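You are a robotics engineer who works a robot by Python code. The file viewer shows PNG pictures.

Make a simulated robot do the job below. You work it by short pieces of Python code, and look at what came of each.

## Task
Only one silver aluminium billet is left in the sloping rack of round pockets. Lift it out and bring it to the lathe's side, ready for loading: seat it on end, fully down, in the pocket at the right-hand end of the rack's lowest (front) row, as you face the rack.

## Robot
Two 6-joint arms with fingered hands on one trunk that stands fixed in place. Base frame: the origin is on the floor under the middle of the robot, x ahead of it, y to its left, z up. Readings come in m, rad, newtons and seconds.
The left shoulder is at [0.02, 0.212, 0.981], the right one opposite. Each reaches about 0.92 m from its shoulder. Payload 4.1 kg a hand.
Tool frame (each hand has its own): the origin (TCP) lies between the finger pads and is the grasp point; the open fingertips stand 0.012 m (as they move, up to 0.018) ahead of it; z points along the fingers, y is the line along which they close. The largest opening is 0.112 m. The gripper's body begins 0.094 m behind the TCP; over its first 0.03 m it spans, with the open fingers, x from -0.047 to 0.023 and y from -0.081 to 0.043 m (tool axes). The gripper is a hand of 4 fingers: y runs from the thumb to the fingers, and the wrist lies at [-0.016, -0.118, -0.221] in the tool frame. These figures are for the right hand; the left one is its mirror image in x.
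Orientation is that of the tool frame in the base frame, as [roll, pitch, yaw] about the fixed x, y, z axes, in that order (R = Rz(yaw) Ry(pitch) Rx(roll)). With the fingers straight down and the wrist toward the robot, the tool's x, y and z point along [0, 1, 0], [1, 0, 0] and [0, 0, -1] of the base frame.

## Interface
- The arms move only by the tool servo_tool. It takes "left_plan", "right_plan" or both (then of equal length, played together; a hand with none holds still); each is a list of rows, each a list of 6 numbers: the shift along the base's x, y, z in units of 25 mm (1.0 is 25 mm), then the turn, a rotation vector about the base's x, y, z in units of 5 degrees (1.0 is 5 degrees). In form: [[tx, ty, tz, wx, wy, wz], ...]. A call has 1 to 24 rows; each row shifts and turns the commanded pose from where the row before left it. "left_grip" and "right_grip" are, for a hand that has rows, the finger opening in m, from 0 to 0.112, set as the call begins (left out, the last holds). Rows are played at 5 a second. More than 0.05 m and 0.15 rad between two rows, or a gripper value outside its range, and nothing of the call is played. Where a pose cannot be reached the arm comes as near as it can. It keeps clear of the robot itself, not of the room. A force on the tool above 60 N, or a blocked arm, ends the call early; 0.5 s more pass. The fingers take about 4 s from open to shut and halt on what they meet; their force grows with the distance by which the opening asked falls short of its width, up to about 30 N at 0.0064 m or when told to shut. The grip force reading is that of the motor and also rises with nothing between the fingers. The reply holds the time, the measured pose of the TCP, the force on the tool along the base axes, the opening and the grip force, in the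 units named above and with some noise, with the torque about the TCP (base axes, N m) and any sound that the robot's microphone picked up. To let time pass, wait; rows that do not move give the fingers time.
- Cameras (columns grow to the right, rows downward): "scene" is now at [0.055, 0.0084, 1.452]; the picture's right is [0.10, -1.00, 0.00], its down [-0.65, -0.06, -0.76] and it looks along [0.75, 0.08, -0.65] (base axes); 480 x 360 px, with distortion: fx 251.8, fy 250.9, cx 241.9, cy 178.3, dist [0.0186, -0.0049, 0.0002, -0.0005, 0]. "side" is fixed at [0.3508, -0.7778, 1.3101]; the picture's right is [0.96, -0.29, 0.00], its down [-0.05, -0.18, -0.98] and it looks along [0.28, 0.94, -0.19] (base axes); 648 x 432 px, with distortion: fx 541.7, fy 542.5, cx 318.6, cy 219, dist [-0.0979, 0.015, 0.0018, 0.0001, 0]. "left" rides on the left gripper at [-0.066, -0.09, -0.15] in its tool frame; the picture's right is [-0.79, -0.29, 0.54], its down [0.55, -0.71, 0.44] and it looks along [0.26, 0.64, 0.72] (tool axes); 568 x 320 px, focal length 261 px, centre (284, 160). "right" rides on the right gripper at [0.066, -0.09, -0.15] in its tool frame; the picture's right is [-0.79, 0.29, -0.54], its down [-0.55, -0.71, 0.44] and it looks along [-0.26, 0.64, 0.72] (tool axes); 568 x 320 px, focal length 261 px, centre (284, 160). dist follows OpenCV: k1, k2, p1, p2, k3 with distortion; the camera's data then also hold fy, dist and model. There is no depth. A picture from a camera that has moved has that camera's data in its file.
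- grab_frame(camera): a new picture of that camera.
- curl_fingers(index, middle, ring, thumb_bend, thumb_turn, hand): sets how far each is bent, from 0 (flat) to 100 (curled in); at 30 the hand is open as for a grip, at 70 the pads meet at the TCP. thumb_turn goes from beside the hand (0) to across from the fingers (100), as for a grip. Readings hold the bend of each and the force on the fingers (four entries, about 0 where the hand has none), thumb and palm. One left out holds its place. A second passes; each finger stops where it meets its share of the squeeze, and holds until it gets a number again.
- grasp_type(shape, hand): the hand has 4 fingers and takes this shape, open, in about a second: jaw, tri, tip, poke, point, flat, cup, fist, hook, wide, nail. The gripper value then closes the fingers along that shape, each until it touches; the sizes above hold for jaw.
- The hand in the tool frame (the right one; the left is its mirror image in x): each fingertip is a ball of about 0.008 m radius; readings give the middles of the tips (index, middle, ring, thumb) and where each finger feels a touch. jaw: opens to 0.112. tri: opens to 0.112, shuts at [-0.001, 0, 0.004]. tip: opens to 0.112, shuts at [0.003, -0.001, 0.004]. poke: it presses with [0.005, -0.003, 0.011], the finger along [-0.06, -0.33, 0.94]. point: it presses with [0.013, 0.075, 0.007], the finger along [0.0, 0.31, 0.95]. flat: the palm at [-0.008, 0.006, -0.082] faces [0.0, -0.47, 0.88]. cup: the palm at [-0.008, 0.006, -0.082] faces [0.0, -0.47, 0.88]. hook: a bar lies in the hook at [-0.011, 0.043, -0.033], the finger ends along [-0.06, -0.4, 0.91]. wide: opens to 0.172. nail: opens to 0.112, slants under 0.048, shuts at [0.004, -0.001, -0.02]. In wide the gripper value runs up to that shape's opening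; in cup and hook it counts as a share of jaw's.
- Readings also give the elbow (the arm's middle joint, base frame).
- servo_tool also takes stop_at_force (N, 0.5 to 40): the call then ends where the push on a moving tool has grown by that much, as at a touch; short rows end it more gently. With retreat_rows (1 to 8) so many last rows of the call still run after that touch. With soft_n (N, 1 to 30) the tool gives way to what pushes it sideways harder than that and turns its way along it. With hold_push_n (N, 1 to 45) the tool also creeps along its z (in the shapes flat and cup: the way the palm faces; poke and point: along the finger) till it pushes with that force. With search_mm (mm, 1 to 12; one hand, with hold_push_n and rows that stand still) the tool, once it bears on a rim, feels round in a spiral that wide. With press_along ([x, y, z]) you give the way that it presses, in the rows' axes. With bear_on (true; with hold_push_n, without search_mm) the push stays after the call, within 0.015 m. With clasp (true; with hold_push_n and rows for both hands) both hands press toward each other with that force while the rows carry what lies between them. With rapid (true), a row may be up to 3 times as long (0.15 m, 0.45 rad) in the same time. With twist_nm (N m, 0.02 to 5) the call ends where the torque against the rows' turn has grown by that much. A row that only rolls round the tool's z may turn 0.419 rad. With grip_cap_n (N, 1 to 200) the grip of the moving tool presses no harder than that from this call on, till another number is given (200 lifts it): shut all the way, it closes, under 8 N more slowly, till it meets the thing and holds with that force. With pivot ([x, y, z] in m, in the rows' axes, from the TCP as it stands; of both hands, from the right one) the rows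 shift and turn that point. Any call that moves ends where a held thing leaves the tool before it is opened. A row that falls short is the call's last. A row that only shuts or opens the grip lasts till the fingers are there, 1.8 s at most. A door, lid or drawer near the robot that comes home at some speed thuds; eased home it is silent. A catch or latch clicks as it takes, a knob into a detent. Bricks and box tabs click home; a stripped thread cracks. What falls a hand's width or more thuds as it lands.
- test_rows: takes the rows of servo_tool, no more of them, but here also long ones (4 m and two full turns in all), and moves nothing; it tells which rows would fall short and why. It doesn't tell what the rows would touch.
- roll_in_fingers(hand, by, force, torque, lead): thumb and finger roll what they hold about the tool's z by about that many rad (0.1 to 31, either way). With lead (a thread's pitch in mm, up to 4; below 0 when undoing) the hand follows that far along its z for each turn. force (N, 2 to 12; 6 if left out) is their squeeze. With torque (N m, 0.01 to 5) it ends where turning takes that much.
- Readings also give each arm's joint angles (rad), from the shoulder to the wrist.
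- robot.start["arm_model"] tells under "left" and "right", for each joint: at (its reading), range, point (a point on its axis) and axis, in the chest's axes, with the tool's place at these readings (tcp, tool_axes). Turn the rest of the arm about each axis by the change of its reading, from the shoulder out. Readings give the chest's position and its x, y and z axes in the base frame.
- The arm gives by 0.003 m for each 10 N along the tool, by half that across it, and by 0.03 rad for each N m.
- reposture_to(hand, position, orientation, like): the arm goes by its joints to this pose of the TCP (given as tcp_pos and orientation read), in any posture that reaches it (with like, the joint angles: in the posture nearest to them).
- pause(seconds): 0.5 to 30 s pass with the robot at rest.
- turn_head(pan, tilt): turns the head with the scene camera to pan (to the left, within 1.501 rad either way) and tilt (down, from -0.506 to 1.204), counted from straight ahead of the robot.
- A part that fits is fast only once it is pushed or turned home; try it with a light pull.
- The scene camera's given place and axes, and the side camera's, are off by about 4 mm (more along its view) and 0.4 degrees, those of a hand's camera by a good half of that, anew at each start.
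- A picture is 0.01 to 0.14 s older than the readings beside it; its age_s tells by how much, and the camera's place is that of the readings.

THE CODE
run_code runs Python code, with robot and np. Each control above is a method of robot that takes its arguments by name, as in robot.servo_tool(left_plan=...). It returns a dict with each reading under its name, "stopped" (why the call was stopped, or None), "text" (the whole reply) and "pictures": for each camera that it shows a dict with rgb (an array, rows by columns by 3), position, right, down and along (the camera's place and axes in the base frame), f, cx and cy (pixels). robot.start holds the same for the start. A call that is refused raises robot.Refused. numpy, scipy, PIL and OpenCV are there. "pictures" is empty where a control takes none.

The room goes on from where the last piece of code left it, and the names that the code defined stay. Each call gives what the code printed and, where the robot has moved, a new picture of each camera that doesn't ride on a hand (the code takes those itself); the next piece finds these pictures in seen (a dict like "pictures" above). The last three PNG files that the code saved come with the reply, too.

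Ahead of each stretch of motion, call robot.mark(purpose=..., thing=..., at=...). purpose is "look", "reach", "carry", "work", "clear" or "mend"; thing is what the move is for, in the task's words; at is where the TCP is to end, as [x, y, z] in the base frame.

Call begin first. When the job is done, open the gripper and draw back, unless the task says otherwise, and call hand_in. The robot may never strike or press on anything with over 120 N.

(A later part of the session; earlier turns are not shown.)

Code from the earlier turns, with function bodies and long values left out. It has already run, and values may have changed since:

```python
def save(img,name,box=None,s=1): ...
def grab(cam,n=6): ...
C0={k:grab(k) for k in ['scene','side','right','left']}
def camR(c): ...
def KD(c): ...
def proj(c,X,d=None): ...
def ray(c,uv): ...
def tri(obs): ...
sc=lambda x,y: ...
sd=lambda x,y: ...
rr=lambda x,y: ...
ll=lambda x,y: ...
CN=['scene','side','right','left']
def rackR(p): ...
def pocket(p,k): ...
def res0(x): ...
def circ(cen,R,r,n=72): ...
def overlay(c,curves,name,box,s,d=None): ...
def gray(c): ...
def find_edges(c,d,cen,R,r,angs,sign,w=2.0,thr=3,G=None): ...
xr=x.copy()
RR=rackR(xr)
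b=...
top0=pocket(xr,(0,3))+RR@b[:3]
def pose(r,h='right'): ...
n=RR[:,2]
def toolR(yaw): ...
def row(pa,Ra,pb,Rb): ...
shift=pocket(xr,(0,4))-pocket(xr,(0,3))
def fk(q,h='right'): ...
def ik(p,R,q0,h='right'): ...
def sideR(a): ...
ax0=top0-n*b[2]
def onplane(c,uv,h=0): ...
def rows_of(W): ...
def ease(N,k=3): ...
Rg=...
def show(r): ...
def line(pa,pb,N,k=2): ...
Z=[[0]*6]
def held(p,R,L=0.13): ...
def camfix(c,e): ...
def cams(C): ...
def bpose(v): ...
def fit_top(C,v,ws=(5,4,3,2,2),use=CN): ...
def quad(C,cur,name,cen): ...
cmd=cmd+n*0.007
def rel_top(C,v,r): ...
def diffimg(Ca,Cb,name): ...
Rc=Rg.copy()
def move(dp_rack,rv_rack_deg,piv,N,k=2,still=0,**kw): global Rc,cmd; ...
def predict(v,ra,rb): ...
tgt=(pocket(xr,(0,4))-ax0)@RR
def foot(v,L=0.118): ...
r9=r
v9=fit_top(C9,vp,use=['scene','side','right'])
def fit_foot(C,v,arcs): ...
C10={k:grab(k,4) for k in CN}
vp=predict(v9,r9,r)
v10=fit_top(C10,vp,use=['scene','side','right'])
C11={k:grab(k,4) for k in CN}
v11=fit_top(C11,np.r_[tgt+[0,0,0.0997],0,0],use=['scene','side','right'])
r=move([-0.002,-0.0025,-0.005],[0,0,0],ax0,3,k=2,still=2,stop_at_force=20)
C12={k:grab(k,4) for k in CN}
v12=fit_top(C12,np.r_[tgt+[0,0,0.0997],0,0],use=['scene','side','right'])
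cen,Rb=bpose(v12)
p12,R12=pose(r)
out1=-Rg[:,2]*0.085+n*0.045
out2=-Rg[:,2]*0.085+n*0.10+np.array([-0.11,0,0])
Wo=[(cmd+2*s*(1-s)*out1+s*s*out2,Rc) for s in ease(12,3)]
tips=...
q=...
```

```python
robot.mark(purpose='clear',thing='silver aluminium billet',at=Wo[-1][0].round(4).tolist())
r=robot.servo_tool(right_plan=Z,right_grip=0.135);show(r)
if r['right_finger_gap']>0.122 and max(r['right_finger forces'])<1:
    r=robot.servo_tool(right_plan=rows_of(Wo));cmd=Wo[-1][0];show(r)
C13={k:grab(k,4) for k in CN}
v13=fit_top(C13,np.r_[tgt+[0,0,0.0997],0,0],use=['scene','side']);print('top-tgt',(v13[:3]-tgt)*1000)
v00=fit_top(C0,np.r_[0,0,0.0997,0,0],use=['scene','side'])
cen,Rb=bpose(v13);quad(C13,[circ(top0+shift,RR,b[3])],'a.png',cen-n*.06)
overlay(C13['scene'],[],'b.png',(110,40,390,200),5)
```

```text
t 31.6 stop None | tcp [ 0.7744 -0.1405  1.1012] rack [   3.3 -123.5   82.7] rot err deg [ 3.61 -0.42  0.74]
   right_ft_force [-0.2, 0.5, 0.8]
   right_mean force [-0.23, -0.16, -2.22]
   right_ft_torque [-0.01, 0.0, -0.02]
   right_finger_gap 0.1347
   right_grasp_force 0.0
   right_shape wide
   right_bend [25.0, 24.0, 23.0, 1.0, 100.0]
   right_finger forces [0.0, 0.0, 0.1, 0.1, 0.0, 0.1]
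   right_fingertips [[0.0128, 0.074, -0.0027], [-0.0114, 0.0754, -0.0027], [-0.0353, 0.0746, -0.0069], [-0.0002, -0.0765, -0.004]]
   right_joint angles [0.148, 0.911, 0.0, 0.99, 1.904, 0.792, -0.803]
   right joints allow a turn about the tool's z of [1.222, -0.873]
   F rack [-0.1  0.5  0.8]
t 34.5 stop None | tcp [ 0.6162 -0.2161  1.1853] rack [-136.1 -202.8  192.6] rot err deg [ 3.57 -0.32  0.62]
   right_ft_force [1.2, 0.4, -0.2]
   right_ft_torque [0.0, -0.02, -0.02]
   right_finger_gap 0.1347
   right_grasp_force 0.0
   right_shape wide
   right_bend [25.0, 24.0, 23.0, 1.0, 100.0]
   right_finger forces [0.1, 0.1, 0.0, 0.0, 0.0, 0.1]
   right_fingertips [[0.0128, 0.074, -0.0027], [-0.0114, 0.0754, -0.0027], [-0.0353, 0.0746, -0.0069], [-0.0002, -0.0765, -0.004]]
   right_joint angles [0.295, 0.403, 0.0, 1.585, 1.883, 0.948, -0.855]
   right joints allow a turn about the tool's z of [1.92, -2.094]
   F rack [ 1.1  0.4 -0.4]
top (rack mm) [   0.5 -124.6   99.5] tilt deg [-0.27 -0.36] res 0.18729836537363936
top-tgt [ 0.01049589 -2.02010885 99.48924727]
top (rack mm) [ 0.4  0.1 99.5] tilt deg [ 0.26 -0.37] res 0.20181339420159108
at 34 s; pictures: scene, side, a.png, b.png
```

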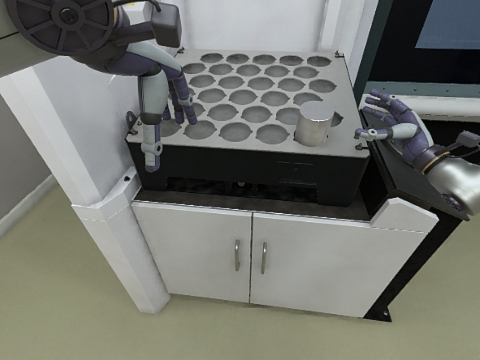

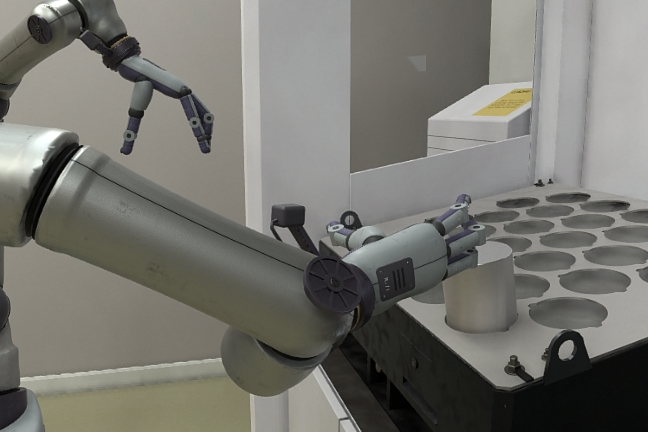

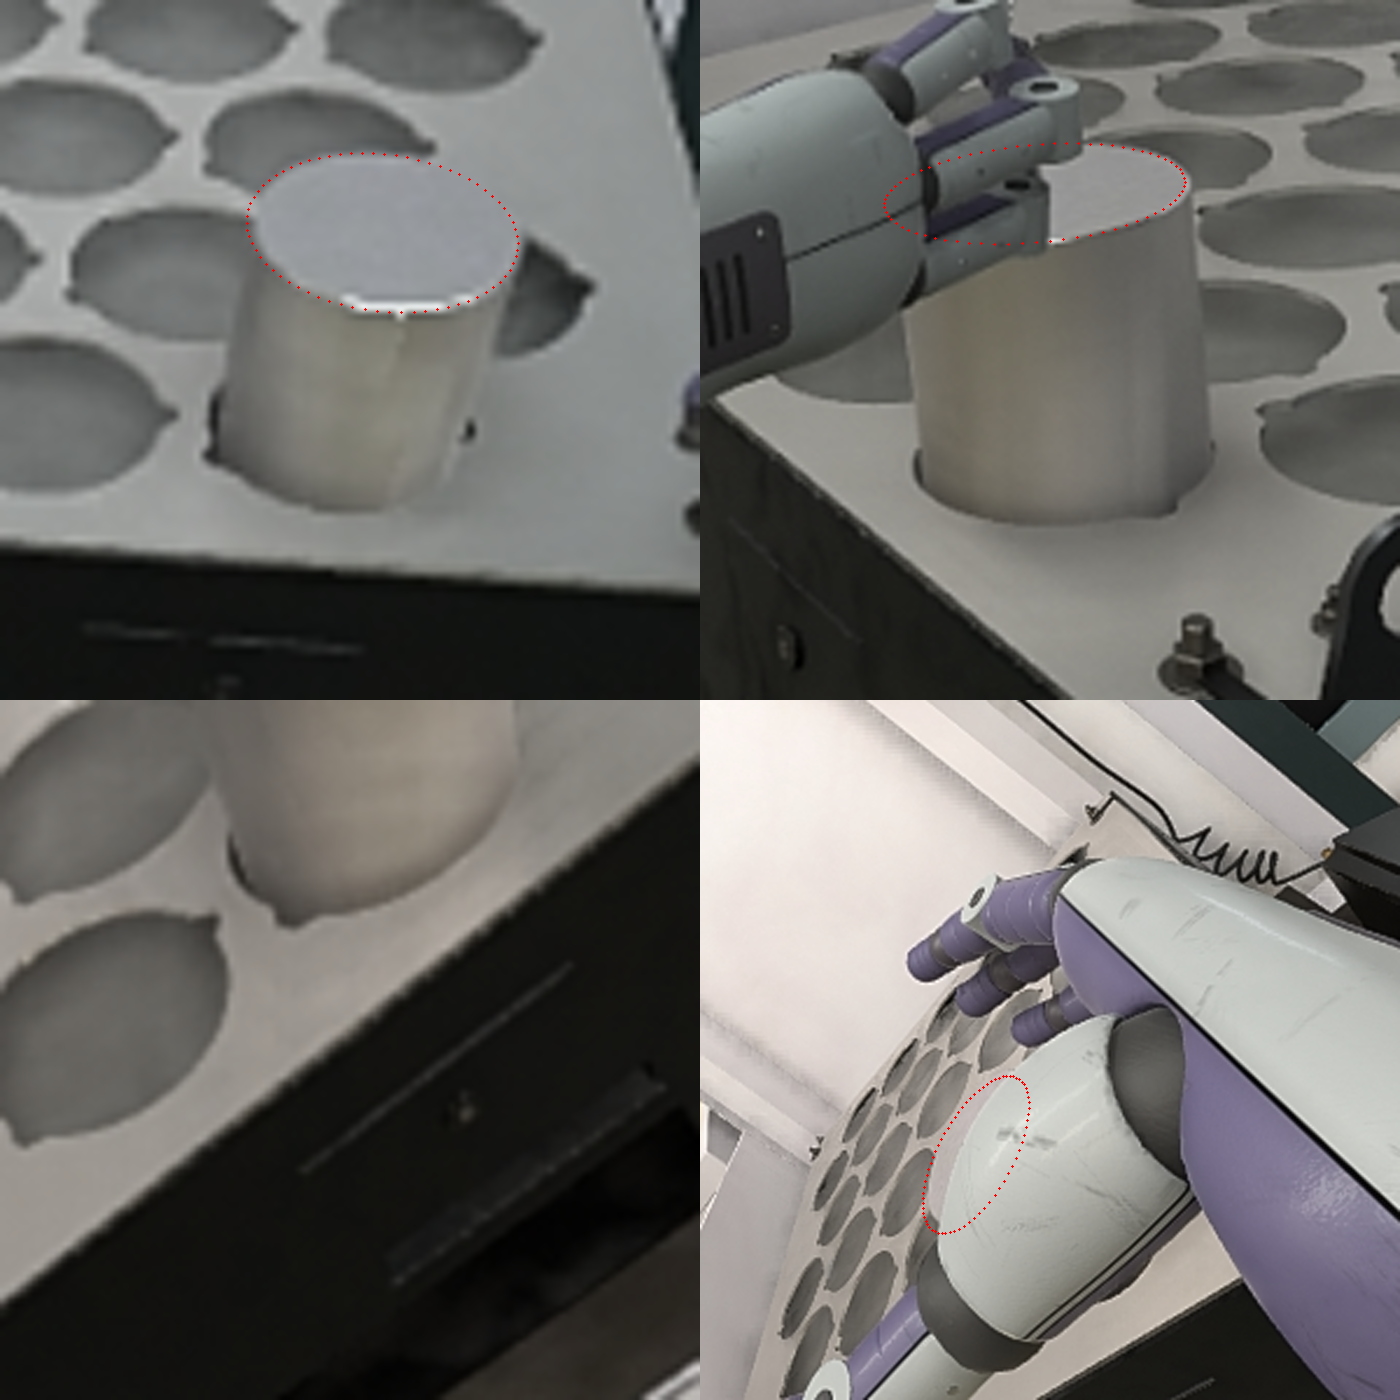

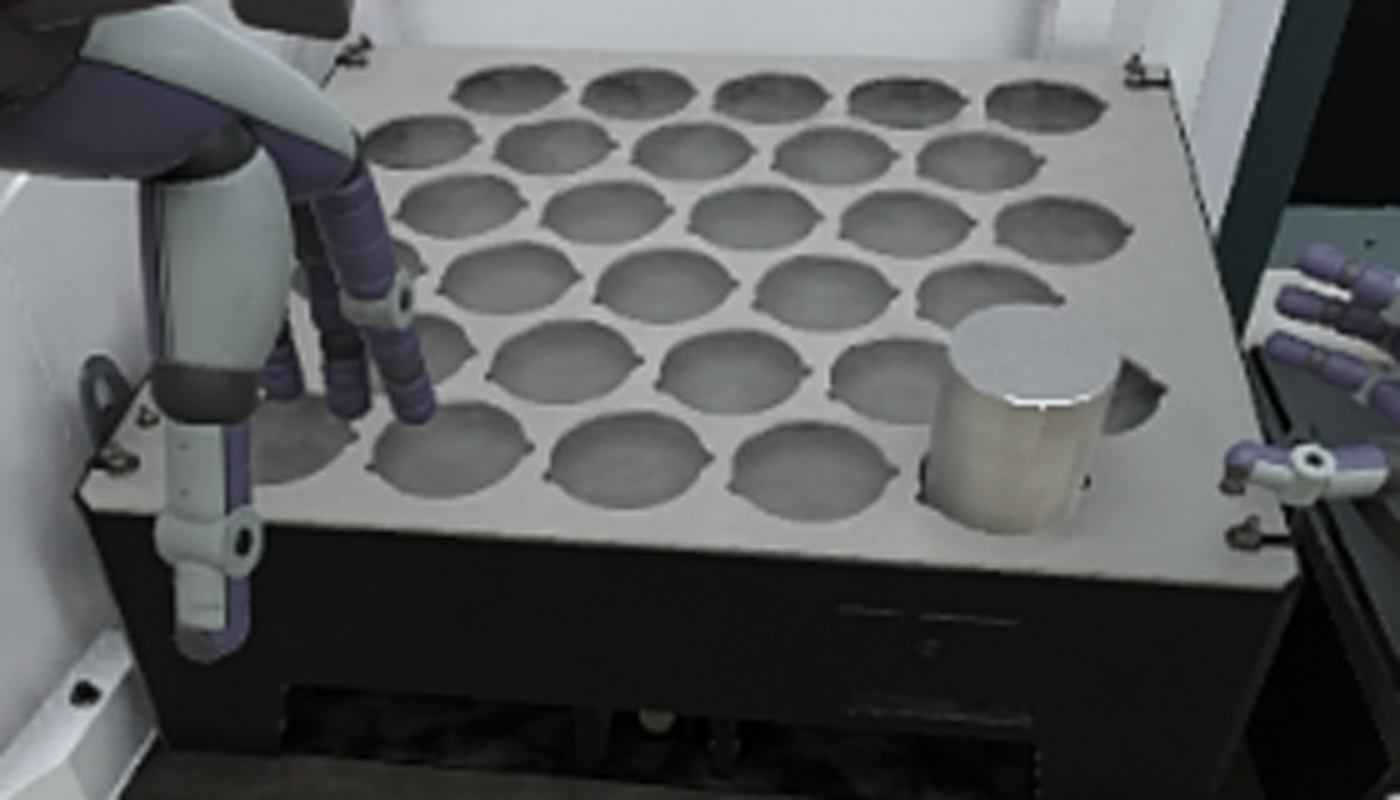

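Request:
hand_in()

```text
Handed in.
```

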